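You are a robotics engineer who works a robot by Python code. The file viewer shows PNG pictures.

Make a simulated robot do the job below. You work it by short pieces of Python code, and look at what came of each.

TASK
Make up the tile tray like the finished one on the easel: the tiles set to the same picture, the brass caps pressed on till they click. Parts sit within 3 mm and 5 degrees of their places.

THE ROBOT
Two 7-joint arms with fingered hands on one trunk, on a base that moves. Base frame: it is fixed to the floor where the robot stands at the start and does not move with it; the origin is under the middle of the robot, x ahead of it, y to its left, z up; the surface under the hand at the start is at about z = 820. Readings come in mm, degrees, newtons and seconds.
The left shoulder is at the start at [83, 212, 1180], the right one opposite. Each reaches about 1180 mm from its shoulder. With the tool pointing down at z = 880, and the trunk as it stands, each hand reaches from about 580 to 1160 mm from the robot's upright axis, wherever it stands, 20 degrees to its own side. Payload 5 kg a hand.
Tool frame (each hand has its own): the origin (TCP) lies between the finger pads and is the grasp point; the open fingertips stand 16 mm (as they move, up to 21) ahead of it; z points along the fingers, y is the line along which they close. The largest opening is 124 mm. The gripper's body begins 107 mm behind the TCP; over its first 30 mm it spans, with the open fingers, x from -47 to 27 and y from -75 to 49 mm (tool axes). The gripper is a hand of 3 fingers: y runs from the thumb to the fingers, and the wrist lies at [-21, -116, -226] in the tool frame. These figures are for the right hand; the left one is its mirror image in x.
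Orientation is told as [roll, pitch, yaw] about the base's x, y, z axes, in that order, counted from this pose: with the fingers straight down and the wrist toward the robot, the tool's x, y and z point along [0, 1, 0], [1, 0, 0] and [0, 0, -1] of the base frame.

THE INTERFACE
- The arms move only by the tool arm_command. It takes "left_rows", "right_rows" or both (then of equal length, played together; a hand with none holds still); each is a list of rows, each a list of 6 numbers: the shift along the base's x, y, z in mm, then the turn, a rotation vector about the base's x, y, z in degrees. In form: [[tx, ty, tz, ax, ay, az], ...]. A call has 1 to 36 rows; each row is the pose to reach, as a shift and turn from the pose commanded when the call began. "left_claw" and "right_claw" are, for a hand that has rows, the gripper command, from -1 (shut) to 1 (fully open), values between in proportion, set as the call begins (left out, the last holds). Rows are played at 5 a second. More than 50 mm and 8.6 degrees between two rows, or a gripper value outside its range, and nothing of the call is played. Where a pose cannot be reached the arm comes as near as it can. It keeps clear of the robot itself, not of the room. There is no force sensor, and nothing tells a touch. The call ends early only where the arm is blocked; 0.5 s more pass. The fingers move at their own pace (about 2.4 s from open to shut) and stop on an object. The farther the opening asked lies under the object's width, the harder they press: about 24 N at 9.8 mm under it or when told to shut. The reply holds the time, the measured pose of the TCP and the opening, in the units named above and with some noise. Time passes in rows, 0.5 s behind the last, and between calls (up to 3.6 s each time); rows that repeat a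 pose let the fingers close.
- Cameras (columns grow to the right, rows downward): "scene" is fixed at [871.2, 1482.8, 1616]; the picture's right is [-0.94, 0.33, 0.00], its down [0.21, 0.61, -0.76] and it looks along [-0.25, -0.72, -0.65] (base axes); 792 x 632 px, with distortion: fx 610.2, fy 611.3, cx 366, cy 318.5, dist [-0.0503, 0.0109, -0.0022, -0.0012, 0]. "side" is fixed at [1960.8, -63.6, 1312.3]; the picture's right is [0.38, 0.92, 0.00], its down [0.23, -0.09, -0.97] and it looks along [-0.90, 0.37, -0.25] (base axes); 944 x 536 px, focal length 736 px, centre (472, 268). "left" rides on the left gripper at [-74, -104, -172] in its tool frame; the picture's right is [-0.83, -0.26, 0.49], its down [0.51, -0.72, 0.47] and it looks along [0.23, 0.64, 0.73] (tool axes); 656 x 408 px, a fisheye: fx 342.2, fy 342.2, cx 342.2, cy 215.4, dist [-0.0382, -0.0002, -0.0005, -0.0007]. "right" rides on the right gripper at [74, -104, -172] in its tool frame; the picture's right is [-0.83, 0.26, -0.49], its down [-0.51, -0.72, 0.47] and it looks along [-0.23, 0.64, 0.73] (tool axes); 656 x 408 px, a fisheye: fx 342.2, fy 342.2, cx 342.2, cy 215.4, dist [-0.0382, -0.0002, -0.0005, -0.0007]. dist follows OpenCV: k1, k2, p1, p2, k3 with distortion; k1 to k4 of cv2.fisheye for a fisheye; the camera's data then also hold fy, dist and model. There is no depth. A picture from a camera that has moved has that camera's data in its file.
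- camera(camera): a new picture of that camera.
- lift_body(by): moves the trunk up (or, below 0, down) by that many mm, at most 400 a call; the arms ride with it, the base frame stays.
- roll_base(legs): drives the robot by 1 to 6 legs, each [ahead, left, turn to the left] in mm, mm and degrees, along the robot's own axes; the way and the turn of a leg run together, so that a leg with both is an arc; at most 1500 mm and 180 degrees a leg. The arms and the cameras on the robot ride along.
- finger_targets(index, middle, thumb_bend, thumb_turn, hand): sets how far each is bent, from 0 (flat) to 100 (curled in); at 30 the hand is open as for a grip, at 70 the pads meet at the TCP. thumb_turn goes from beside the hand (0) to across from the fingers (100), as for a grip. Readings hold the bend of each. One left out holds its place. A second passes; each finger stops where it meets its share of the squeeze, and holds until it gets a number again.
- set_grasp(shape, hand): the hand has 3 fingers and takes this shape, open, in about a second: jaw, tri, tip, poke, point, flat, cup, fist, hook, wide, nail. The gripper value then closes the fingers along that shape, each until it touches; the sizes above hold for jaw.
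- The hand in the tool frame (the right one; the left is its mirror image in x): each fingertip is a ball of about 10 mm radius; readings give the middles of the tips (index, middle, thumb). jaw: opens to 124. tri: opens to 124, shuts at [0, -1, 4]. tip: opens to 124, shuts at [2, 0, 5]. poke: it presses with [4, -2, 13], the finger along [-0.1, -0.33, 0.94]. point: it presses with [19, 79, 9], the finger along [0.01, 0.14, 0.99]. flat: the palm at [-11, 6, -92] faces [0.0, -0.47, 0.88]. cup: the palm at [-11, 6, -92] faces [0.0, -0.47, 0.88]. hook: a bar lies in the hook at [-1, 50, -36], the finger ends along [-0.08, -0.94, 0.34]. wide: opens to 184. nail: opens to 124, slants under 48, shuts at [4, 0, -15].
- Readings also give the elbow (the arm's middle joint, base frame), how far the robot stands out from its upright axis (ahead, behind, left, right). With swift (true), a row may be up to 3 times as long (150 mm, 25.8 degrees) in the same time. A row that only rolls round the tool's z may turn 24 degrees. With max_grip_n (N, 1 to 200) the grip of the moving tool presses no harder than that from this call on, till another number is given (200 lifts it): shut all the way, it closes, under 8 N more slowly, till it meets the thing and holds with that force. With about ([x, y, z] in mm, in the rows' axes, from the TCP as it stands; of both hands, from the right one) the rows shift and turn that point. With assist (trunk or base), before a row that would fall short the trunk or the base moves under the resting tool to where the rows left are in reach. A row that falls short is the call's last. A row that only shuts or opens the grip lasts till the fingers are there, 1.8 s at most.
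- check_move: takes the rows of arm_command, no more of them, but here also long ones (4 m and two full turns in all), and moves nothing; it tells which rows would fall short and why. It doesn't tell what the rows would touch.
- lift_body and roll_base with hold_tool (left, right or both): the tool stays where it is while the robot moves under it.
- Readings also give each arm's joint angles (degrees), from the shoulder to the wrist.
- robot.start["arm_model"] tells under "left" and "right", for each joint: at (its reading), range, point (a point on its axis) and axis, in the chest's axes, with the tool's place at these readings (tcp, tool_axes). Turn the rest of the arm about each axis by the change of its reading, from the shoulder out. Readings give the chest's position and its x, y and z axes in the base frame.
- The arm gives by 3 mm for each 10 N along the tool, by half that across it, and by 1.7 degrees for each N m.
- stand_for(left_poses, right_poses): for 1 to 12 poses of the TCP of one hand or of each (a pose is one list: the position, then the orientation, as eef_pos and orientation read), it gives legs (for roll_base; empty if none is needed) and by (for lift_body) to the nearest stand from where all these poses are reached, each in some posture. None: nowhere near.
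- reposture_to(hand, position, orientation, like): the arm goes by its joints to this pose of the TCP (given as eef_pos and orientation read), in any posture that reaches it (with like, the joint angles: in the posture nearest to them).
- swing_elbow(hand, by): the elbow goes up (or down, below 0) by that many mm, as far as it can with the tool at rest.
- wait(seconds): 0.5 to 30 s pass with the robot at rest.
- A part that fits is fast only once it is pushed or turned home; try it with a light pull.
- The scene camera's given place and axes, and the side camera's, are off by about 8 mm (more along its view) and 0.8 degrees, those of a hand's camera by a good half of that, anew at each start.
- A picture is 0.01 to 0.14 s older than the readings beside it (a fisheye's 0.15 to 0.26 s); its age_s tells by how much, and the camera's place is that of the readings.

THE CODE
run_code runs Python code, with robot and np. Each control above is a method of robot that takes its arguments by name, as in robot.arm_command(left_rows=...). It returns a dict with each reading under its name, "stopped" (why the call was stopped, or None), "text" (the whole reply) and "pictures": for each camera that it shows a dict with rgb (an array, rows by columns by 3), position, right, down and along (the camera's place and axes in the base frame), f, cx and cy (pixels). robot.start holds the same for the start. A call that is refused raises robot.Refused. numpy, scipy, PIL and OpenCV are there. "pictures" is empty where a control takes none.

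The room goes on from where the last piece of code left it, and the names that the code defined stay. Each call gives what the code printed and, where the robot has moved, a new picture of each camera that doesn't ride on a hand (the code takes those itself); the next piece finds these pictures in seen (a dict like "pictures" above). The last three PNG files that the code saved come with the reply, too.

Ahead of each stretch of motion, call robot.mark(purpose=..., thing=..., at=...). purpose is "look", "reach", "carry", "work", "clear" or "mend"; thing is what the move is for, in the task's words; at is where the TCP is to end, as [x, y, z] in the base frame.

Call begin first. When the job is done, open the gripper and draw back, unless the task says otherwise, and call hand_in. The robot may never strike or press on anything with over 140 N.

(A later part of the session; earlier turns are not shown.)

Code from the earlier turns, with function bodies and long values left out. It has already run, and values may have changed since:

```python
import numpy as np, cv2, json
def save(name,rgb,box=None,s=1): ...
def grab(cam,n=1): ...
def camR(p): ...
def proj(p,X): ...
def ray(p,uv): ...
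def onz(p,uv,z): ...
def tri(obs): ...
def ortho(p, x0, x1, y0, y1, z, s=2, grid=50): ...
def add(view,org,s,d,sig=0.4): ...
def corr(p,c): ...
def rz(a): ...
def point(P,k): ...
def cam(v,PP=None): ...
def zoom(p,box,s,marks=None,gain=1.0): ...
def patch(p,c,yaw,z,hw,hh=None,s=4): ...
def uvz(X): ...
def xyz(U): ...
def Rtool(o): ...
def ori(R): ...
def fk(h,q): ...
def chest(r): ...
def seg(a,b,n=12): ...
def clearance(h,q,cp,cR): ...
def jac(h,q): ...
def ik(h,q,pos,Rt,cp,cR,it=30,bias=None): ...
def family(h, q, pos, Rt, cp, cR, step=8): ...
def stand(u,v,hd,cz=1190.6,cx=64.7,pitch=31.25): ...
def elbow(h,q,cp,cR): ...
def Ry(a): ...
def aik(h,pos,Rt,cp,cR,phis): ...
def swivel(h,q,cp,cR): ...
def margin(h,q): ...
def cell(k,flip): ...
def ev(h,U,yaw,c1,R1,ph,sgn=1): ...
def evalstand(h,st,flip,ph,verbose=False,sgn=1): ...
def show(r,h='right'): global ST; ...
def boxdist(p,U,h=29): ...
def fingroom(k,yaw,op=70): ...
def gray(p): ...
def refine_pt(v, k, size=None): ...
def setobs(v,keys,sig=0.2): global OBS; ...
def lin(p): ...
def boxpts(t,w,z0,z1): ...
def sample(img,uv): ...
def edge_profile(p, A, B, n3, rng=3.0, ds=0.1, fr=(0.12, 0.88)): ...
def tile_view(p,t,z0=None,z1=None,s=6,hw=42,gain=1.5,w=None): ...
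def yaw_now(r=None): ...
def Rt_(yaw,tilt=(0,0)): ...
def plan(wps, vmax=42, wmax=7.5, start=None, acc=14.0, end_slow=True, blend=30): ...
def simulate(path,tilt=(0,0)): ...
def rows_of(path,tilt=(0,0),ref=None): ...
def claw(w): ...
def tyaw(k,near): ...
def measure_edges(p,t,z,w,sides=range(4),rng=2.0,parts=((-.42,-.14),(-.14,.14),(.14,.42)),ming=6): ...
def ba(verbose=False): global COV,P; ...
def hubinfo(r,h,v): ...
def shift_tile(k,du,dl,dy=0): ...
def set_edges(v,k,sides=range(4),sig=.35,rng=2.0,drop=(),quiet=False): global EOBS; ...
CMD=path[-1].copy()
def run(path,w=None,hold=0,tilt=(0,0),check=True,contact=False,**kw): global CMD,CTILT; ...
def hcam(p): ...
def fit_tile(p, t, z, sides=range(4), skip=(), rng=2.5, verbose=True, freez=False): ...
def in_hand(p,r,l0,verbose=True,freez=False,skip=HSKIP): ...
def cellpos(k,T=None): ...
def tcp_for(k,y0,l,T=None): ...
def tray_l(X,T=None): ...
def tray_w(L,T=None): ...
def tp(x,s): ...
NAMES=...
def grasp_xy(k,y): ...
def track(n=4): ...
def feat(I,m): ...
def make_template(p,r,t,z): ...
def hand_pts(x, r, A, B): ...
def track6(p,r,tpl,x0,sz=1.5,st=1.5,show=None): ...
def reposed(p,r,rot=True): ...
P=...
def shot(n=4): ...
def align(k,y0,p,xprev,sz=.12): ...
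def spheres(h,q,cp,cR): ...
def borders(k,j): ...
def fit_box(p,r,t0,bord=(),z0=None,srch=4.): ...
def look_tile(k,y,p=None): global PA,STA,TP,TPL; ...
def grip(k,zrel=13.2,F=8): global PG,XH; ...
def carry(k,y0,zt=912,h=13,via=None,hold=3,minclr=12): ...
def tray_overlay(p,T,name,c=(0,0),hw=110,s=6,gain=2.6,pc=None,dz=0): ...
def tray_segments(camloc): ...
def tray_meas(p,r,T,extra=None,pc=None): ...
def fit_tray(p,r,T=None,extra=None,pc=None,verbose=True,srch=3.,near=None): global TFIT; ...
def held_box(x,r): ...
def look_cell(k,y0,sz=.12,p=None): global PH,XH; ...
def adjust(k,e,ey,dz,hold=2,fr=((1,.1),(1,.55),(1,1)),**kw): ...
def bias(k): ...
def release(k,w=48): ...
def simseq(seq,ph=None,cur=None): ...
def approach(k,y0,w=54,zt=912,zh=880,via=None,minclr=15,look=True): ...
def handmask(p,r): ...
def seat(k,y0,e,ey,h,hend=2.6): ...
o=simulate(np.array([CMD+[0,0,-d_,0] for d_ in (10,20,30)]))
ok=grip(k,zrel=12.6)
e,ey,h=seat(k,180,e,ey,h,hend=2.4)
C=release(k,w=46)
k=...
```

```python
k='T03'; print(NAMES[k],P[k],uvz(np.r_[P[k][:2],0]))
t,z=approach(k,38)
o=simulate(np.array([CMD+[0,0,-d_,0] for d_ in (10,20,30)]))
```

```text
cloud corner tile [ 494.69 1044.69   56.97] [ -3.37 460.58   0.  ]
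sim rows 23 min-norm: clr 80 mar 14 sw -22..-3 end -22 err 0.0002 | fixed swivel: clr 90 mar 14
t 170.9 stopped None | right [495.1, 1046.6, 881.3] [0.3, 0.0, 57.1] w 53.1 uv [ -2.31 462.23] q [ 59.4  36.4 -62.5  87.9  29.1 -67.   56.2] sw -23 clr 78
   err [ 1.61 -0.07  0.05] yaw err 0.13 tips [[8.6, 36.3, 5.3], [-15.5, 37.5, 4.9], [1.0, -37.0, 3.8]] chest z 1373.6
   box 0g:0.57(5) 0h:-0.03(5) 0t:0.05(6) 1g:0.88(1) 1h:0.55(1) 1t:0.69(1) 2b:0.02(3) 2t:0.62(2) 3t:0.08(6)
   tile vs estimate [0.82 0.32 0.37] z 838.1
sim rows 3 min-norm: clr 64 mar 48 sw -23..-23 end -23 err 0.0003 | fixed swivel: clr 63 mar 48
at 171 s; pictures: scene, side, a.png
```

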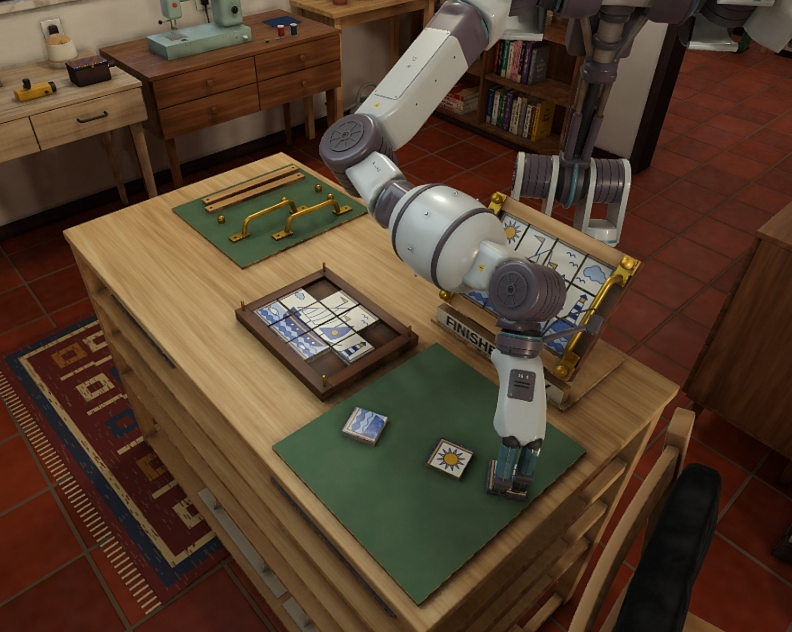

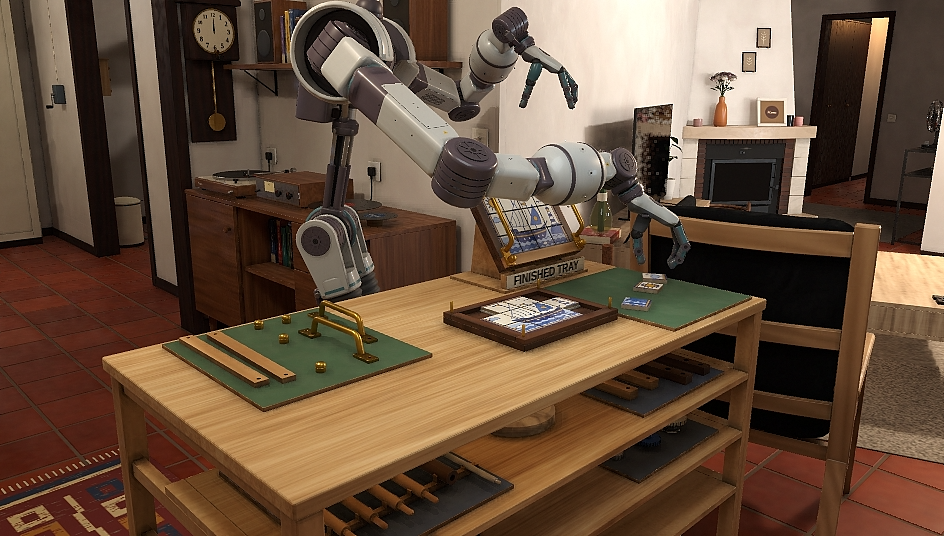

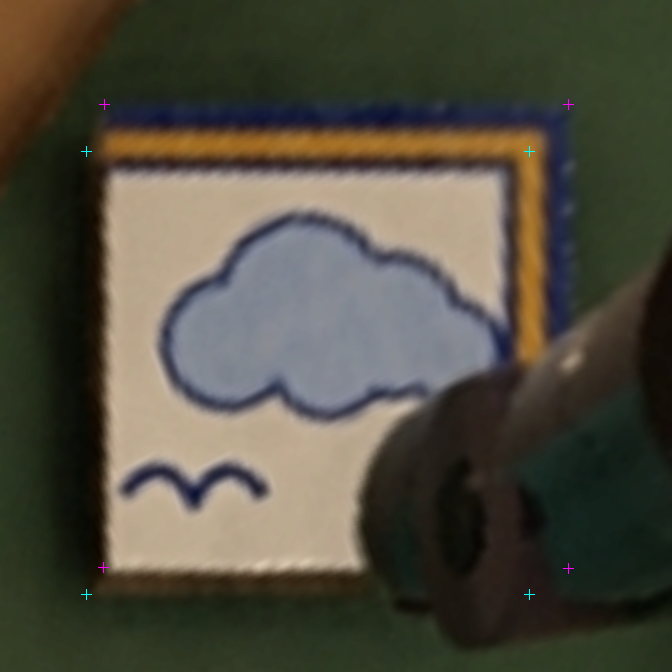

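```python
ok=grip(k,zrel=12.5); print(ok)
if ok:
    carry(k,180,h=14.5,hold=4); e,ey,h=look_cell(k,180)
```

```text
t 172.4 stopped None | right [492.1, 1047.4, 849.7] [0.3, 0.1, 57.1] w 53.1 uv [ -4.83 464.04] q [ 57.7  35.3 -62.7  85.5  27.4 -64.5  56.5] sw -23 clr 62
   err [-0.66  0.4  -0.83] yaw err -0.11 tips [[8.6, 36.3, 5.3], [-15.5, 37.5, 4.9], [0.2, -38.8, 3.4]] chest z 1373.5
t 173.7 stopped None | right [493.1, 1047.8, 852.8] [0.3, -0.1, 57.0] w 39.7 uv [ -3.75 464.06] q [ 57.7  35.4 -62.7  85.7  27.4 -64.6  56.5] sw -23 clr 62
   err [0.34 0.8  2.27] yaw err -0.21 tips [[8.2, 27.0, 4.0], [-15.7, 30.5, 5.0], [-0.2, -28.4, 2.7]] chest z 1373.6
   hand pose [-3.3   0.05 14.62 -0.24 -0.45 -0.16] sd [0.1  0.14 0.23 0.1  0.17 0.18] rms 0.042 of 0.178
   expected [-3.62 -1.05 14.7   0.34  0.    0.  ] match 0.23 width 39.7
True
sim rows 24 min-norm: clr 51 mar 23 sw -23..-0 end -0 err 0.0001 | fixed swivel: clr 51 mar 7
t 179.5 stopped None | right [572.0, 673.3, 870.8] [0.2, -0.2, -159.0] w 38.8 uv [-63.43  86.02] q [  57.4   64.3  -67.4   91.1  106.3  -90.8 -116.6] sw -0 clr 52
   err [ 0.88 -2.12 -2.35] yaw err -0.14 tips [[7.5, 27.0, 5.0], [-15.7, 30.5, 5.0], [-0.2, -28.4, 2.7]] chest z 1373.4
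   hand pose [-3.04 -0.15 14.61 -0.17 -0.06  0.78] sd [0.06 0.07 0.12 0.1  0.15 0.14] rms 0.037 of 0.182
   tray shift [-1.26 -0.48] yaw 0.08 dz -0.18 | ai-1:-0.11(12) ao-1:0.03(19) bi-1:-0.02(10) bi+1:-0.01(2) bo-1:0.02(10) seam-1:-0.23(2)
   >> off cell [ 1.01 -2.65] yaw -0.15 top above rim 10.1 match 0.21
at 180 s; pictures: scene, side, b.png, a.png
```

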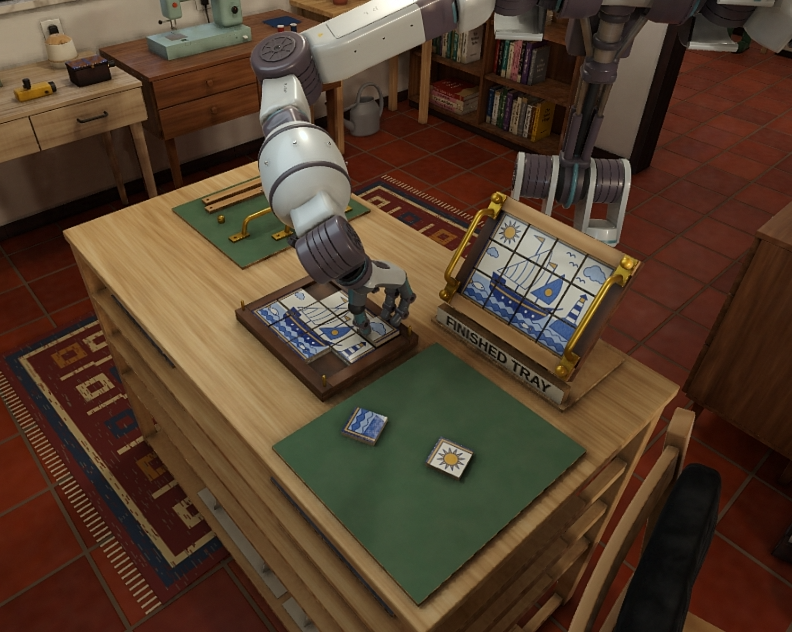

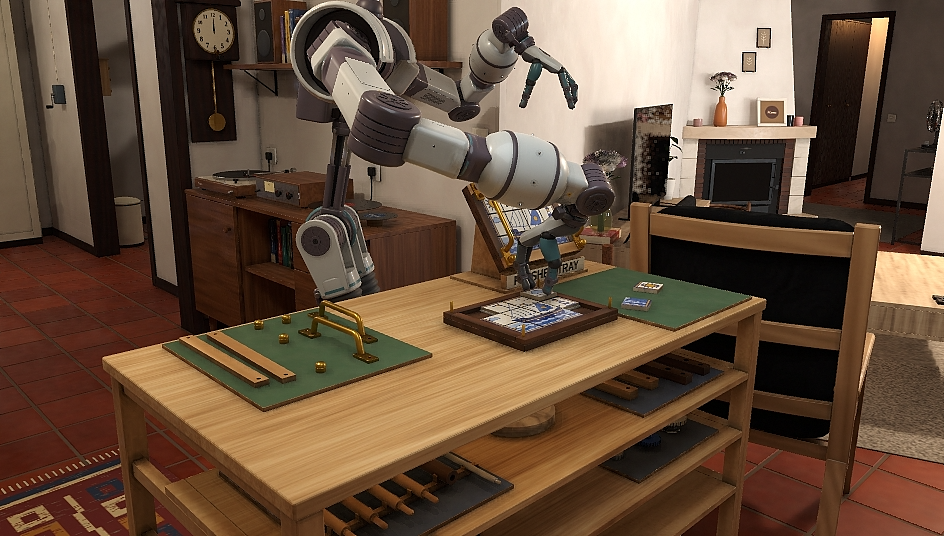

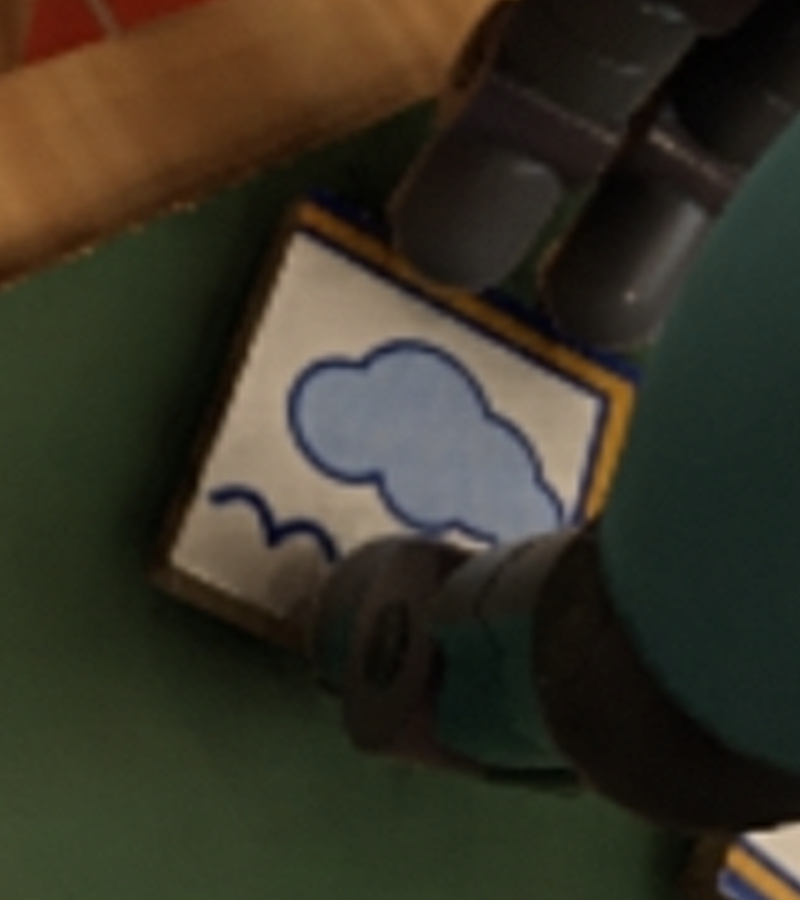

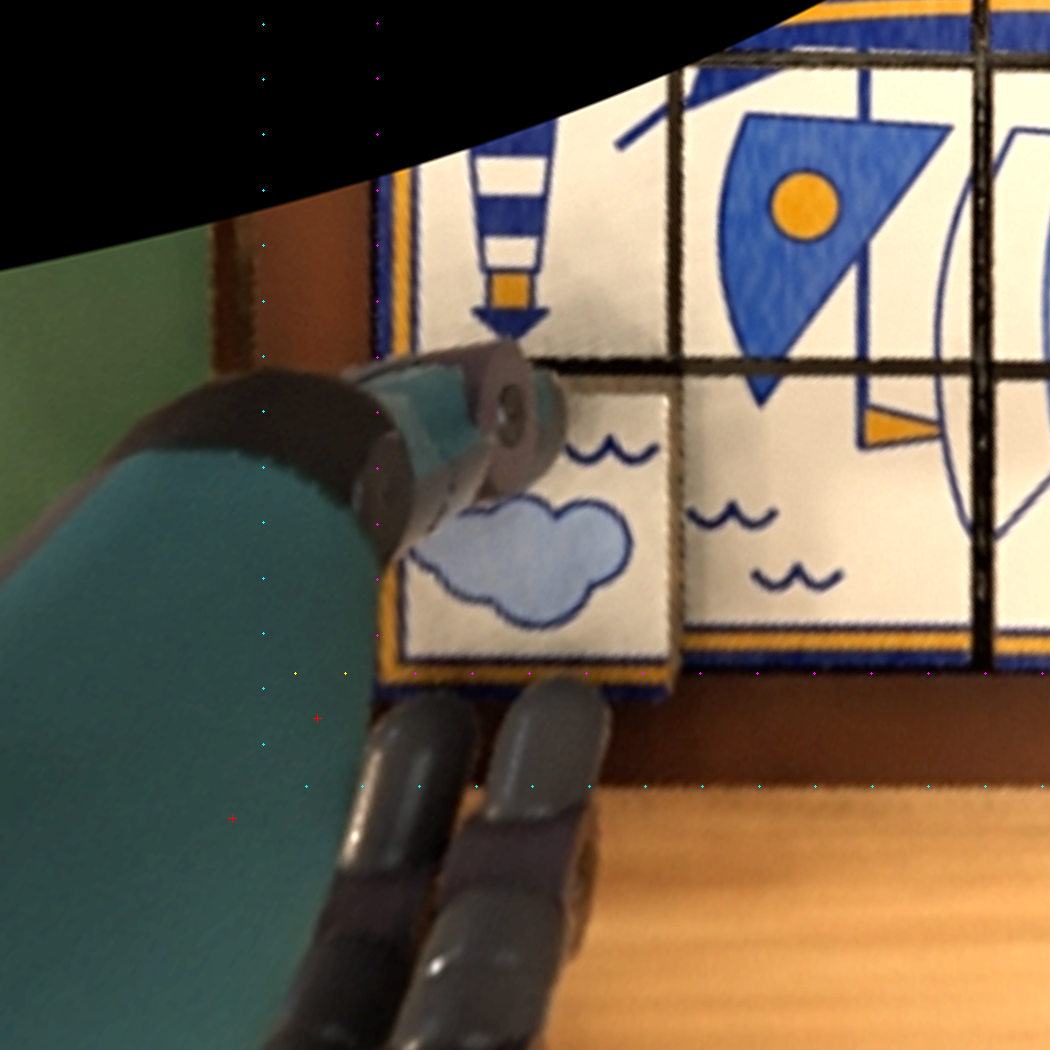

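```python
e,ey,h=seat(k,180,e,ey,h,hend=2.2)
print(e,ey,h)
```

```text
t 180.8 stopped None | right [570.9, 674.8, 868.7] [0.2, -0.2, -158.6] w 38.8 uv [-63.93  87.82] q [  57.4   63.9  -67.5   90.8  105.9  -90.9 -116.9] sw -0 clr 51
   err [ 0.78 -2.11 -0.9 ] yaw err 0.12 tips [[7.5, 27.0, 5.0], [-15.7, 30.5, 5.0], [-0.2, -28.4, 2.7]] chest z 1373.4
   hand pose [-3.05 -0.15 14.61 -0.17 -0.06  0.78] sd [0.06 0.07 0.12 0.1  0.15 0.14] rms 0.038 of 0.182
   tray shift [-1.64 -0.61] yaw 0.01 dz 0.14 | ai-1:-0.10(15) ao-1:0.09(19) bi-1:-0.01(10) bi+1:-0.01(2) bo-1:0.03(10) seam-1:-0.08(2)
   >> off cell [ 0.77 -0.8 ] yaw 0.32 top above rim 7.6 match 0.21
t 181.9 stopped None | right [570.2, 676.1, 862.1] [0.1, -0.2, -158.9] w 38.7 uv [-64.12  89.28] q [  56.9   63.7  -67.5   90.6  105.8  -90.3 -116.7] sw -0 clr 50
   err [ 0.58 -1.   -1.77] yaw err 0.07 tips [[7.5, 27.0, 5.0], [-15.7, 30.5, 5.0], [-0.2, -28.4, 2.7]] chest z 1373.4
   hand pose [-3.04 -0.23 14.6  -0.14 -0.07  0.77] sd [0.08 0.11 0.19 0.1  0.16 0.16] rms 0.038 of 0.182
   tray shift [1.06 1.01] yaw 0.23 dz 0.16 | ai-1:-0.08(12) ao-1:0.04(19) bi-1:0.13(6) bi+1:-0.11(2) bo-1:-0.11(9) bo+1:0.47(1) seam-1:-0.10(2)
   >> off cell [-1.69 -0.7 ] yaw -0.16 top above rim 1.0 match 0.21
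[-1.69 -0.7 ] -0.15669305026412417 1.0351296204513574
at 182 s; pictures: scene, side, a.png
```

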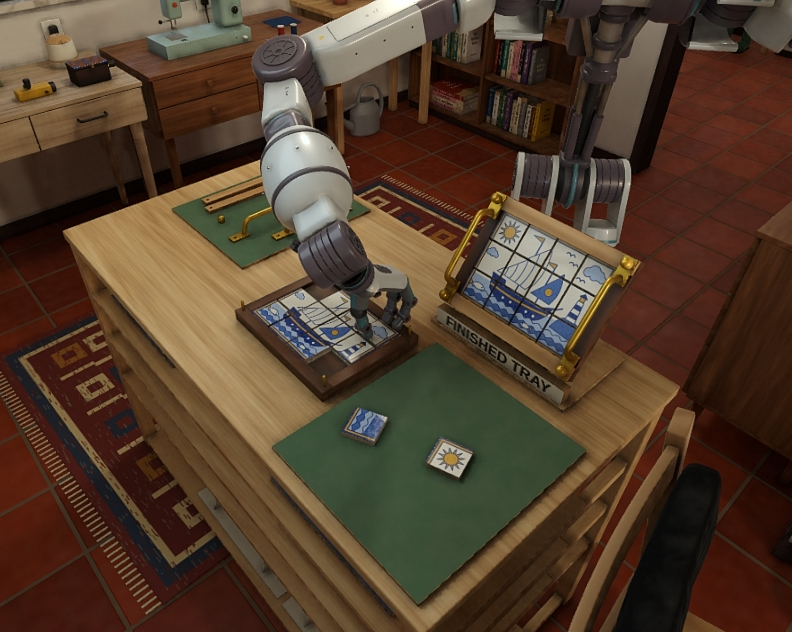

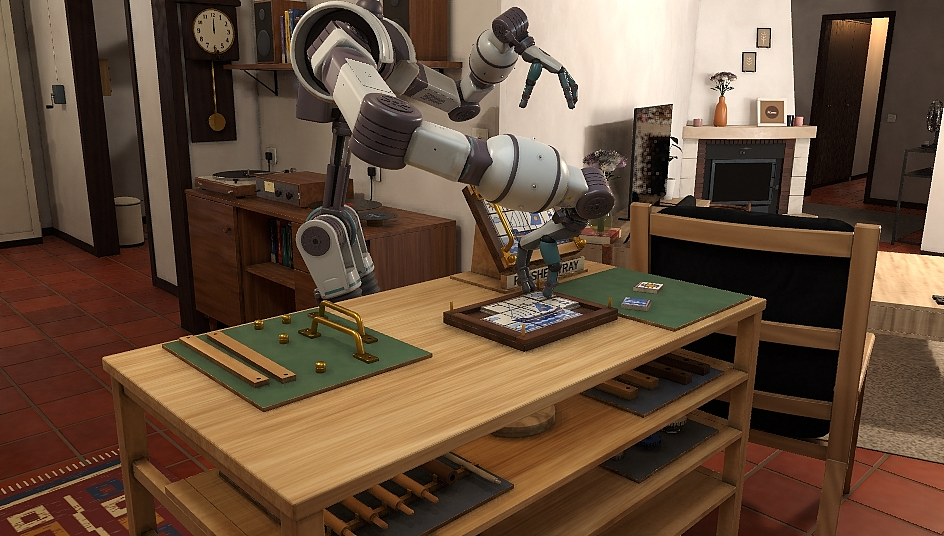

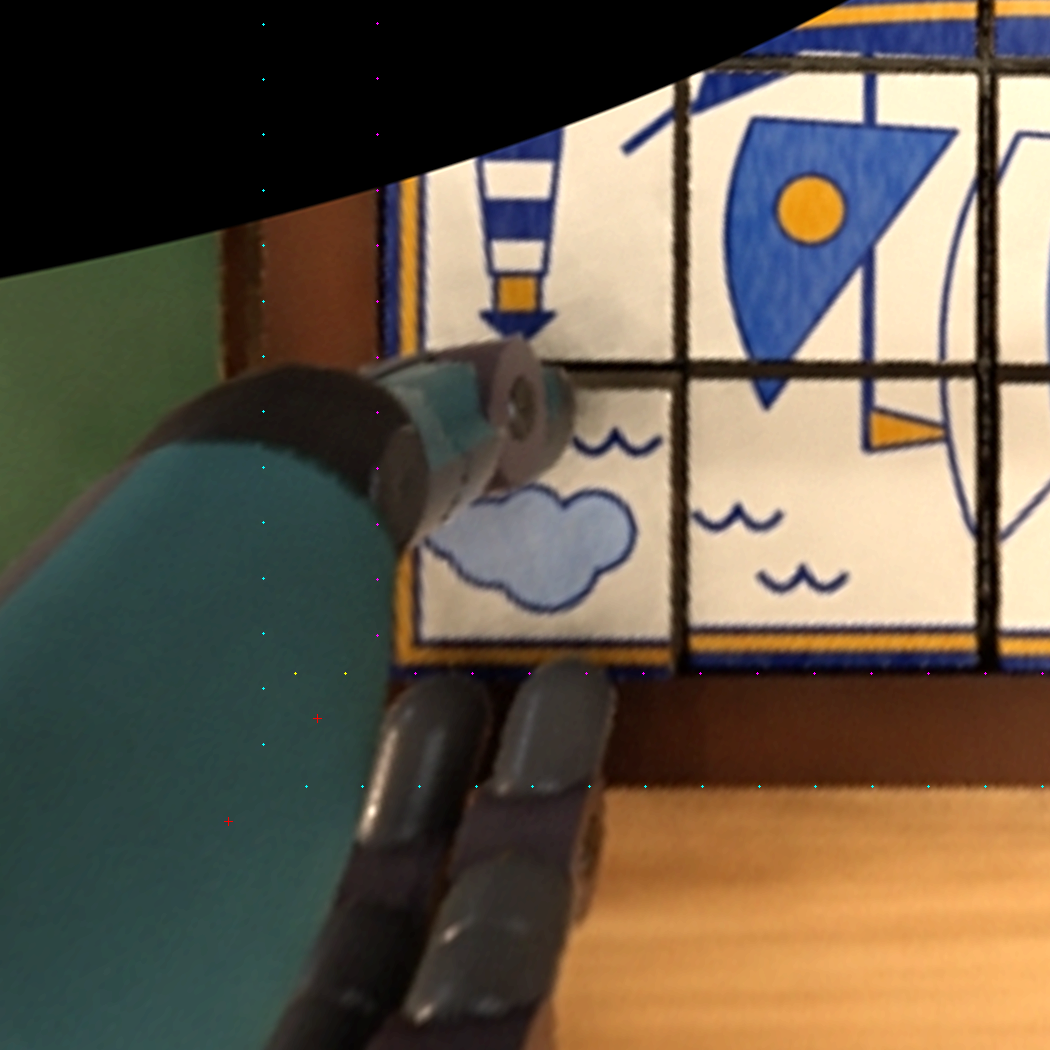

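```python
C=release(k,w=46)
```

```text
t 182.9 stopped None | right [570.0, 676.1, 862.2] [0.1, -0.2, -158.9] w 44.2 uv [-64.31  89.35] q [  56.9   63.7  -67.5   90.6  105.8  -90.3 -116.7] sw -0 clr 50
   err [ 0.38 -1.   -1.67] yaw err 0.07 tips [[8.6, 32.5, 5.7], [-16.0, 32.5, 4.5], [0.3, -33.5, 3.5]] chest z 1373.4
   hand pose [-3.15 -0.9  16.71 -0.6  -0.19  0.53] sd [0.19 0.27 0.47 0.09 0.16 0.25] rms 0.034 of 0.198
   >> released: off [-1.26 -0.46] corner heights [-1.19 -1.1  -0.77 -0.85] match 0.17
at 183 s; pictures: scene, side, c.png
```

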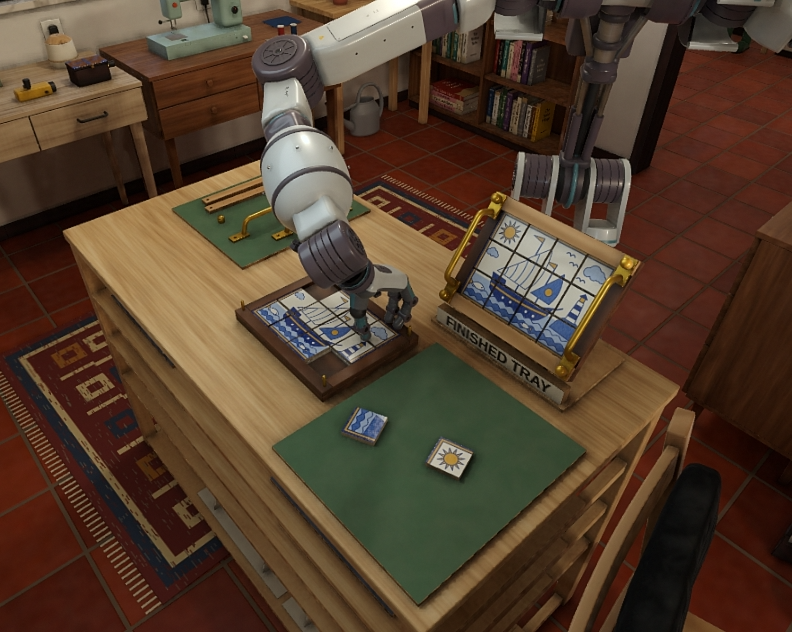

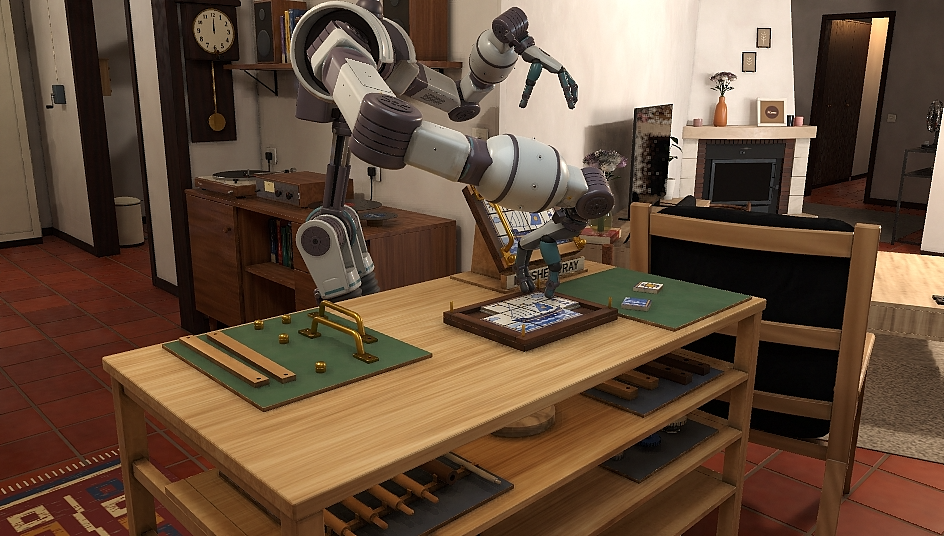

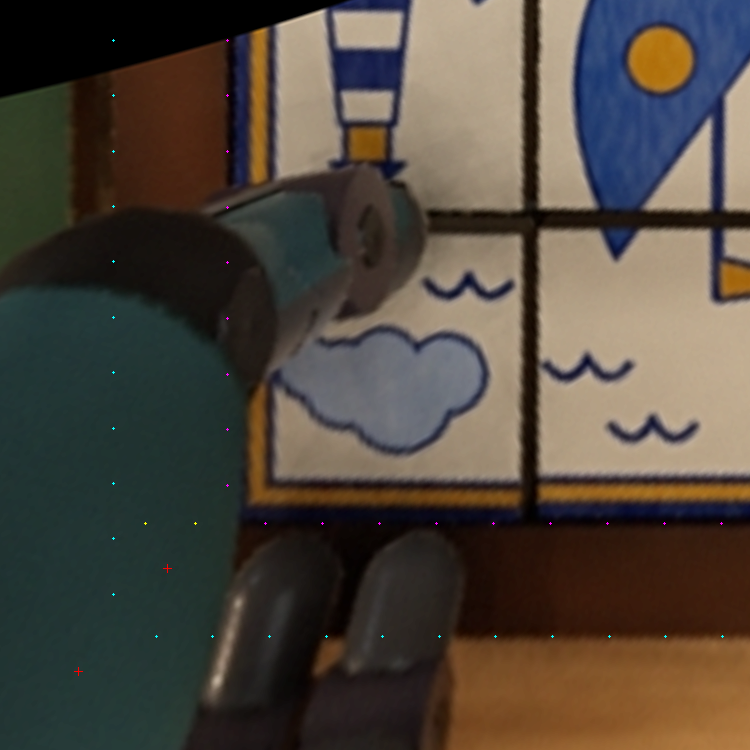

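```python
k='T23'; print(NAMES[k],P[k],uvz(np.r_[P[k][:2],0]))
t,z=approach(k,26)
o=simulate(np.array([CMD+[0,0,-d_,0] for d_ in (10,20,30)]))
```

```text
rock corner tile [665.47 872.87 137.3 ] [ 94.99 239.21   0.  ]
sim rows 24 min-norm: clr 49 mar 23 sw -7..2 end -6 err 0.0002 | fixed swivel: clr 49 mar 24
t 188.2 stopped None | right [662.6, 877.2, 880.2] [0.2, -0.2, 47.4] w 53.3 uv [ 93.86 244.27] q [ 54.8  59.3 -62.7  96.3  35.1 -58.4  61.3] sw -7 clr 154
   err [-1.7   1.24 -1.47] yaw err 0.10 tips [[7.4, 35.6, 4.4], [-15.8, 36.7, 5.0], [0.1, -37.9, 3.6]] chest z 1373.5
   box 0g:0.69(5) 0h:-0.05(5) 0t:-0.41(5) 1g:0.62(1) 1h:0.25(1) 1t:0.07(1) 2b:-0.16(3) 2t:0.41(2) 3b:0.15(6) 3t:0.02(4)
   tile vs estimate [-0.61  0.95 -0.32] z 837.8
sim rows 3 min-norm: clr 140 mar 48 sw -7..-7 end -7 err 0.0002 | fixed swivel: clr 139 mar 48
at 188 s; pictures: scene, side, a.png
```

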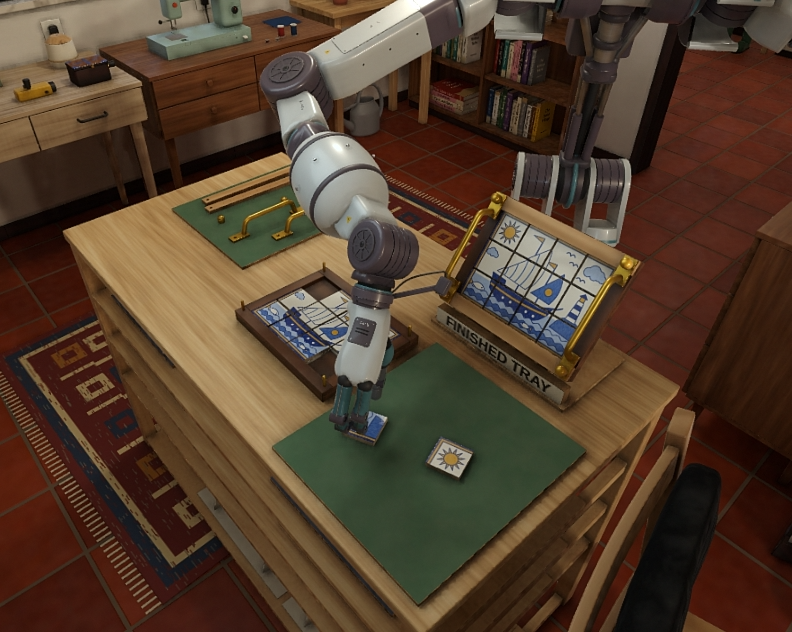

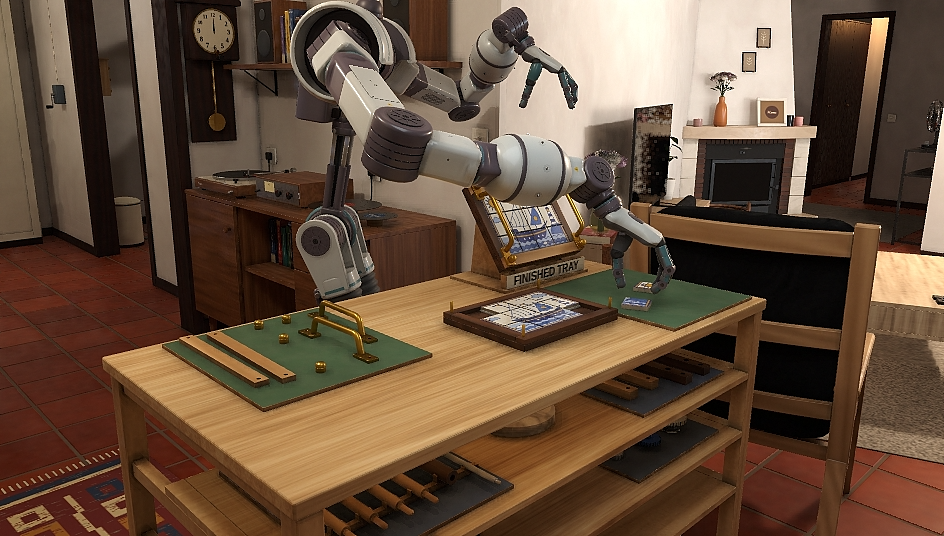

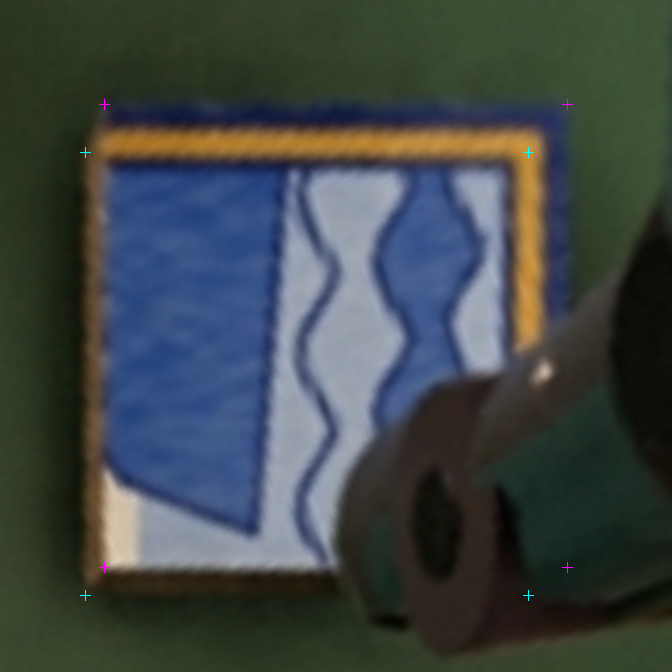

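```python
ok=grip(k,zrel=12.7); print(ok)
if ok:
    carry(k,90,h=15.5,hold=4); e,ey,h=look_cell(k,90)
```

```text
t 189.6 stopped None | right [666.0, 873.4, 850.5] [0.3, -0.2, 46.9] w 53.3 uv [ 95.68 239.51] q [ 53.6  58.3 -64.1  94.   33.2 -56.1  62.9] sw -6 clr 140
   err [ 0.23 -1.28 -1.47] yaw err 0.02 tips [[7.4, 35.6, 4.4], [-15.8, 36.7, 5.0], [0.1, -37.9, 3.6]] chest z 1373.7
t 191.4 stopped None | right [665.3, 874.3, 851.6] [0.3, -0.1, 46.9] w 37.6 uv [ 95.35 240.6 ] q [ 53.8  58.4 -64.1  94.1  33.4 -56.3  62.7] sw -6 clr 142
   err [-0.47 -0.38 -0.37] yaw err 0.02 tips [[8.7, 25.3, 4.2], [-15.8, 28.8, 5.4], [-0.4, -30.1, 4.0]] chest z 1373.7
   hand pose [-1.41 -3.03 13.82 -0.37  0.01  0.26] sd [0.07 0.1  0.15 0.13 0.19 0.21] rms 0.043 of 0.163
   expected [-0.07 -0.67 13.8   0.08  0.    0.  ] match 0.26 width 37.6
True
sim rows 14 min-norm: clr 144 mar 44 sw -7..9 end 9 err 0.0003 | fixed swivel: clr 145 mar 44
t 195.1 stopped None | right [682.6, 724.2, 874.0] [0.1, -0.1, 111.3] w 37.2 uv [58.04 94.19] q [ 50.8  75.6 -64.6  91.3 108.4 -40.2 -51.3] sw 9 clr 212
   err [-0.43 -1.57 -1.99] yaw err 0.03 tips [[7.2, 27.1, 4.5], [-15.8, 28.8, 5.4], [-0.4, -30.1, 4.0]] chest z 1373.4
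   hand pose [-1.11 -2.89 13.87 -0.64  0.06  0.35] sd [0.07 0.1  0.16 0.12 0.17 0.18] rms 0.045 of 0.170
   tray shift [-0.97  1.65] yaw -0.01 dz 0.35 | ai-1:-0.66(12) ai+1:-0.33(2) ao-1:0.20(15) ao+1:0.68(1) bi+1:-0.25(8) bo+1:0.35(10) seam-1:-0.05(2)
   >> off cell [ 0.25 -2.6 ] yaw -0.22 top above rim 13.5 match 0.27
at 195 s; pictures: scene, side, b.png, a.png
```

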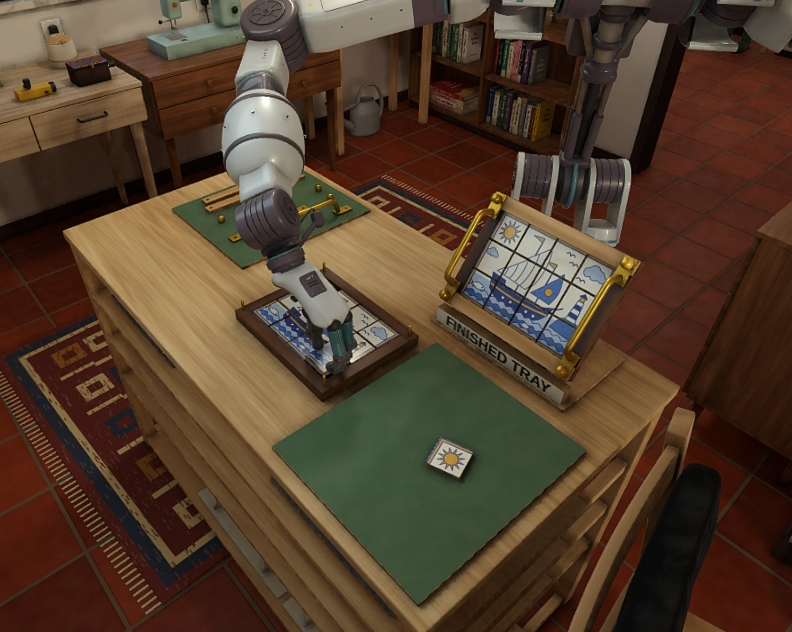

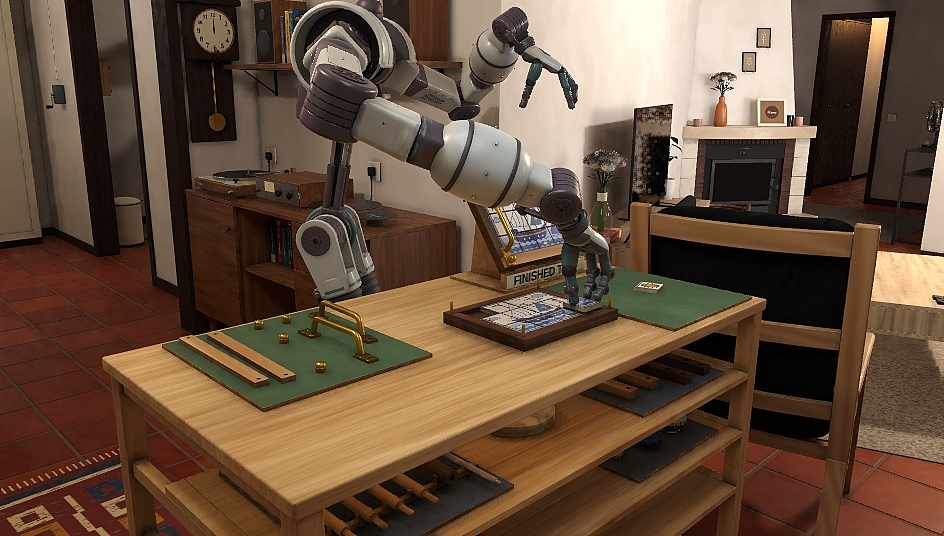

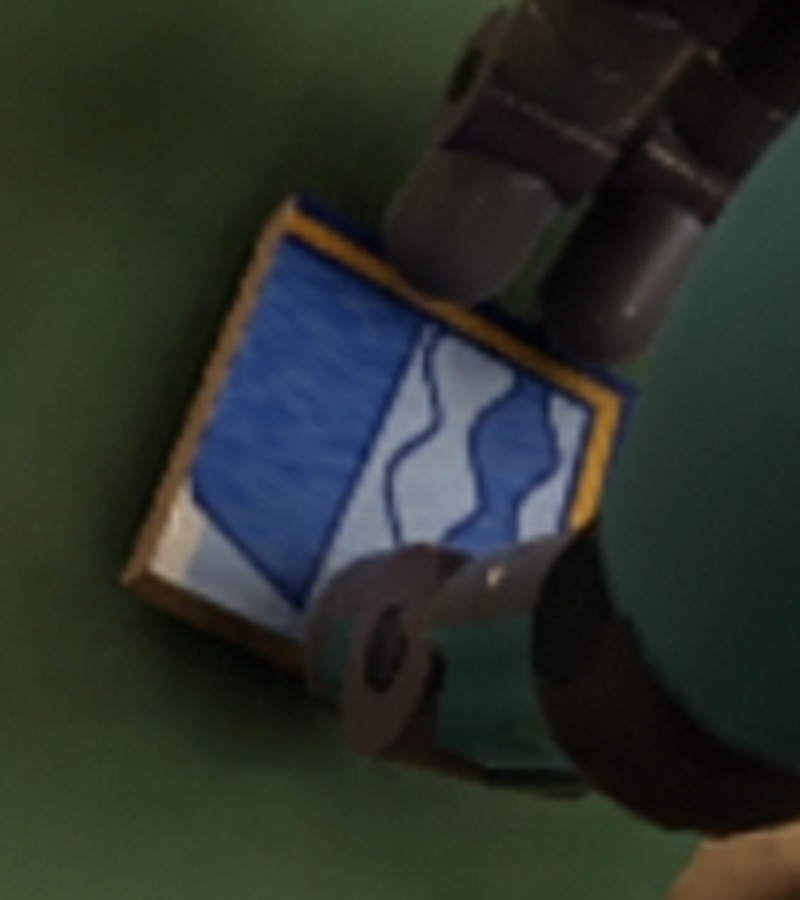

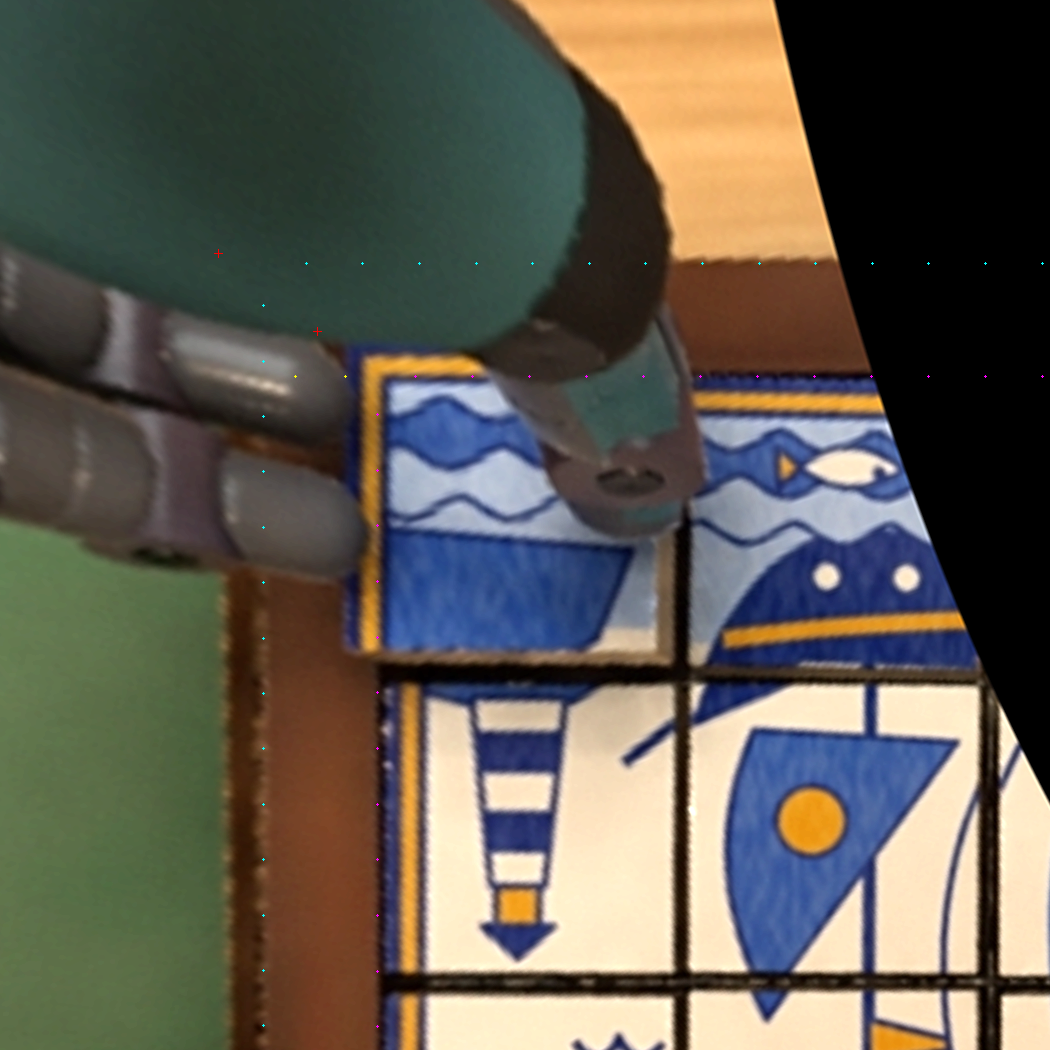

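```python
e=e+[-.4,.5]
adjust(k,bias(k)+(e-bias(k)*2)*.75,ey,6.6-h,fr=((1,.1),(1,.45),(1,.85),(1,1))); e,ey,h=look_cell(k,90)
```

```text
t 196.4 stopped None | right [681.4, 725.2, 867.8] [0.1, -0.1, 111.3] w 37.2 uv [57.28 95.55] q [ 50.4  75.  -64.7  90.9 108.1 -39.8 -51.4] sw 9 clr 210
   err [-1.06 -1.55 -1.32] yaw err -0.19 tips [[7.2, 27.1, 4.5], [-15.8, 28.8, 5.4], [-0.4, -30.1, 4.0]] chest z 1373.4
   hand pose [-1.13 -2.87 13.91 -0.65  0.03  0.32] sd [0.07 0.1  0.16 0.12 0.17 0.18] rms 0.045 of 0.170
   tray shift [-0.8   0.94] yaw 0.06 dz 0.86 | ai-1:-0.62(13) ai+1:-0.31(2) ao-1:0.18(14) ao+1:0.70(1) bi+1:-0.33(9) bo+1:0.23(13) seam-1:-0.31(2)
   >> off cell [-0.55 -0.59] yaw -0.31 top above rim 6.7 match 0.26
at 196 s; pictures: scene, side, a.png
```

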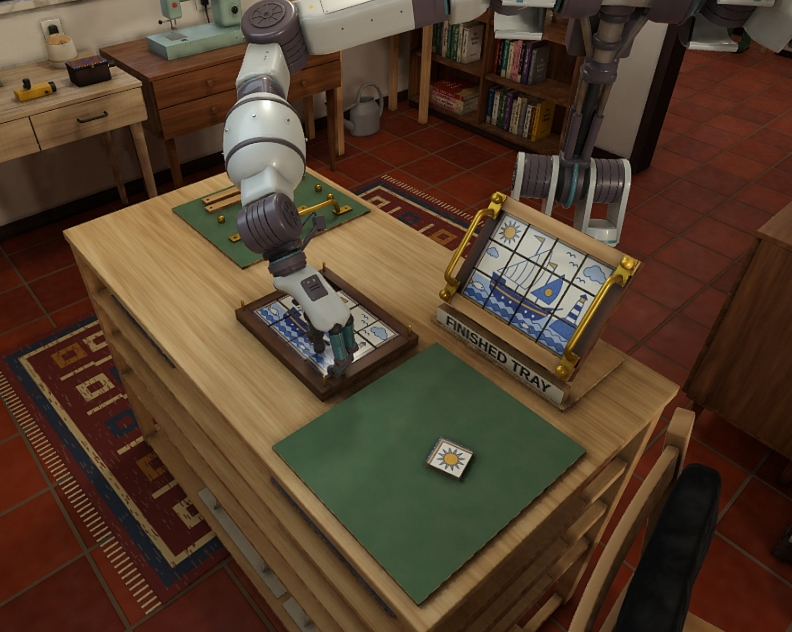

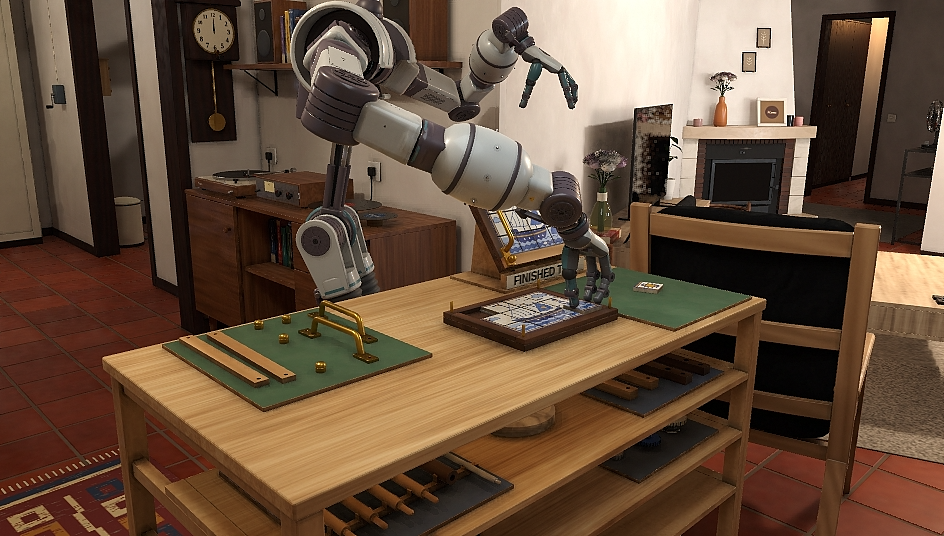

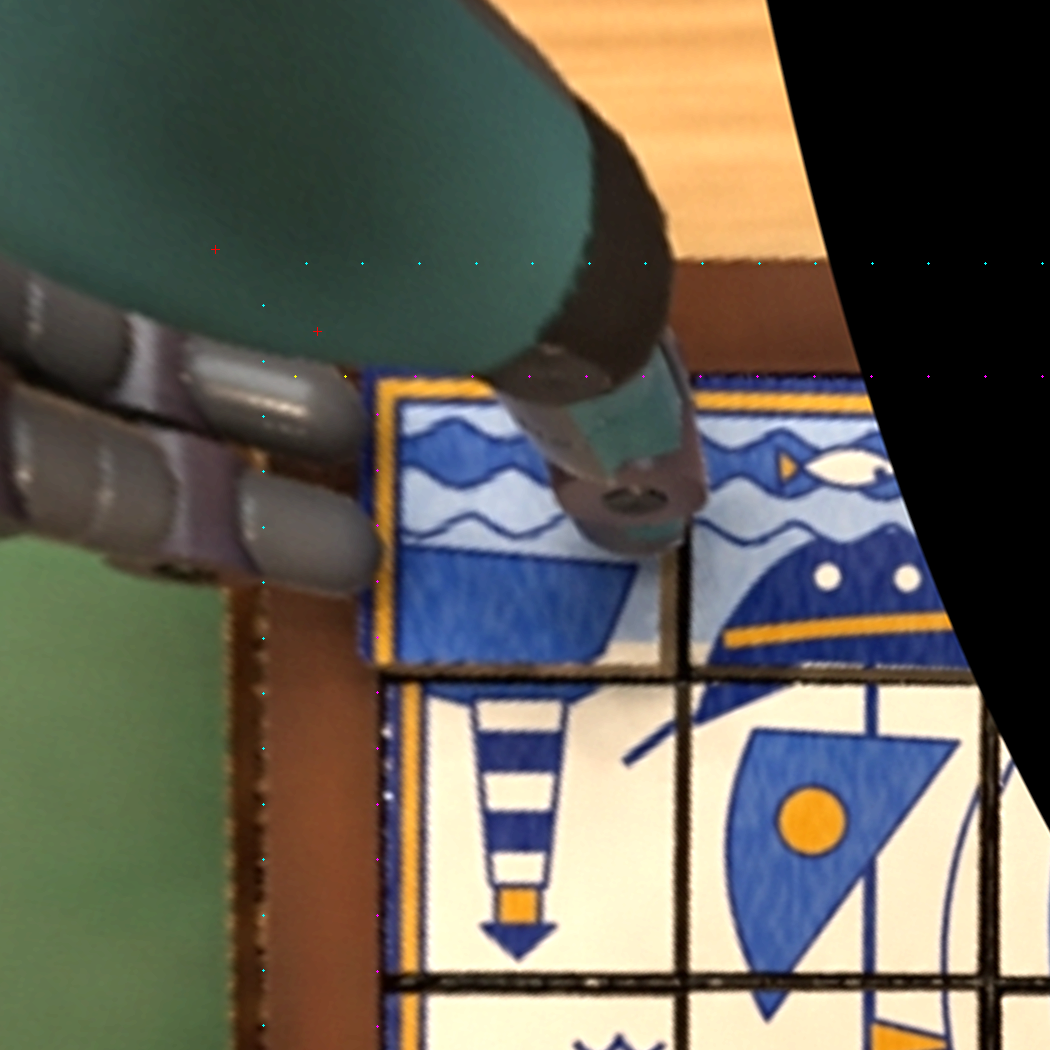

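```python
e=e+[-.4,.5]
adjust(k,bias(k)+(e-bias(k))*.8,ey*.8,2.3-h-.2,fr=((1,0),(1,.5),(1,1))); e,ey,h=look_cell(k,90,sz=.2)
if h<3.2: C=release(k,w=46)
```

```text
t 197.7 stopped None | right [682.6, 724.3, 862.3] [0.1, -0.1, 111.8] w 37.2 uv [58.08 94.28] q [ 51.4  74.6 -66.3  89.9 109.3 -39.6 -53. ] sw 9 clr 211
   err [-0.48 -2.51 -2.2 ] yaw err 0.06 tips [[7.2, 27.1, 4.5], [-15.8, 28.8, 5.4], [-0.4, -30.1, 4.0]] chest z 1374.1
   hand pose [-1.15 -2.81 14.02 -0.66  0.03  0.29] sd [0.12 0.16 0.28 0.12 0.18 0.21] rms 0.047 of 0.170
   tray shift [-0.93  0.44] yaw 0.01 dz 0.40 | ai-1:-0.66(13) ai+1:-0.29(2) ao-1:0.16(14) ao+1:0.75(1) bi+1:-0.22(9) bo+1:0.23(14) seam-1:-0.11(2)
   >> off cell [ 0.33 -1.23] yaw 0.23 top above rim 1.6 match 0.28
t 198.6 stopped None | right [682.6, 725.2, 862.7] [0.1, -0.1, 111.8] w 44.0 uv [58.4  95.12] q [ 51.4  74.7 -66.3  90.  109.3 -39.7 -53. ] sw 9 clr 211
   err [-0.48 -1.61 -1.8 ] yaw err 0.06 tips [[7.9, 32.1, 5.0], [-15.9, 33.1, 5.3], [0.3, -32.9, 3.4]] chest z 1374.1
   hand pose [-1.05 -1.83 16.84 -1.41 -0.    0.46] sd [0.19 0.25 0.46 0.11 0.18 0.26] rms 0.043 of 0.189
   >> released: off [ 0.72 -0.1 ] corner heights [-0.6  -0.7  -0.34 -0.24] match 0.23
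at 199 s; pictures: scene, side, a.png, c.png
```

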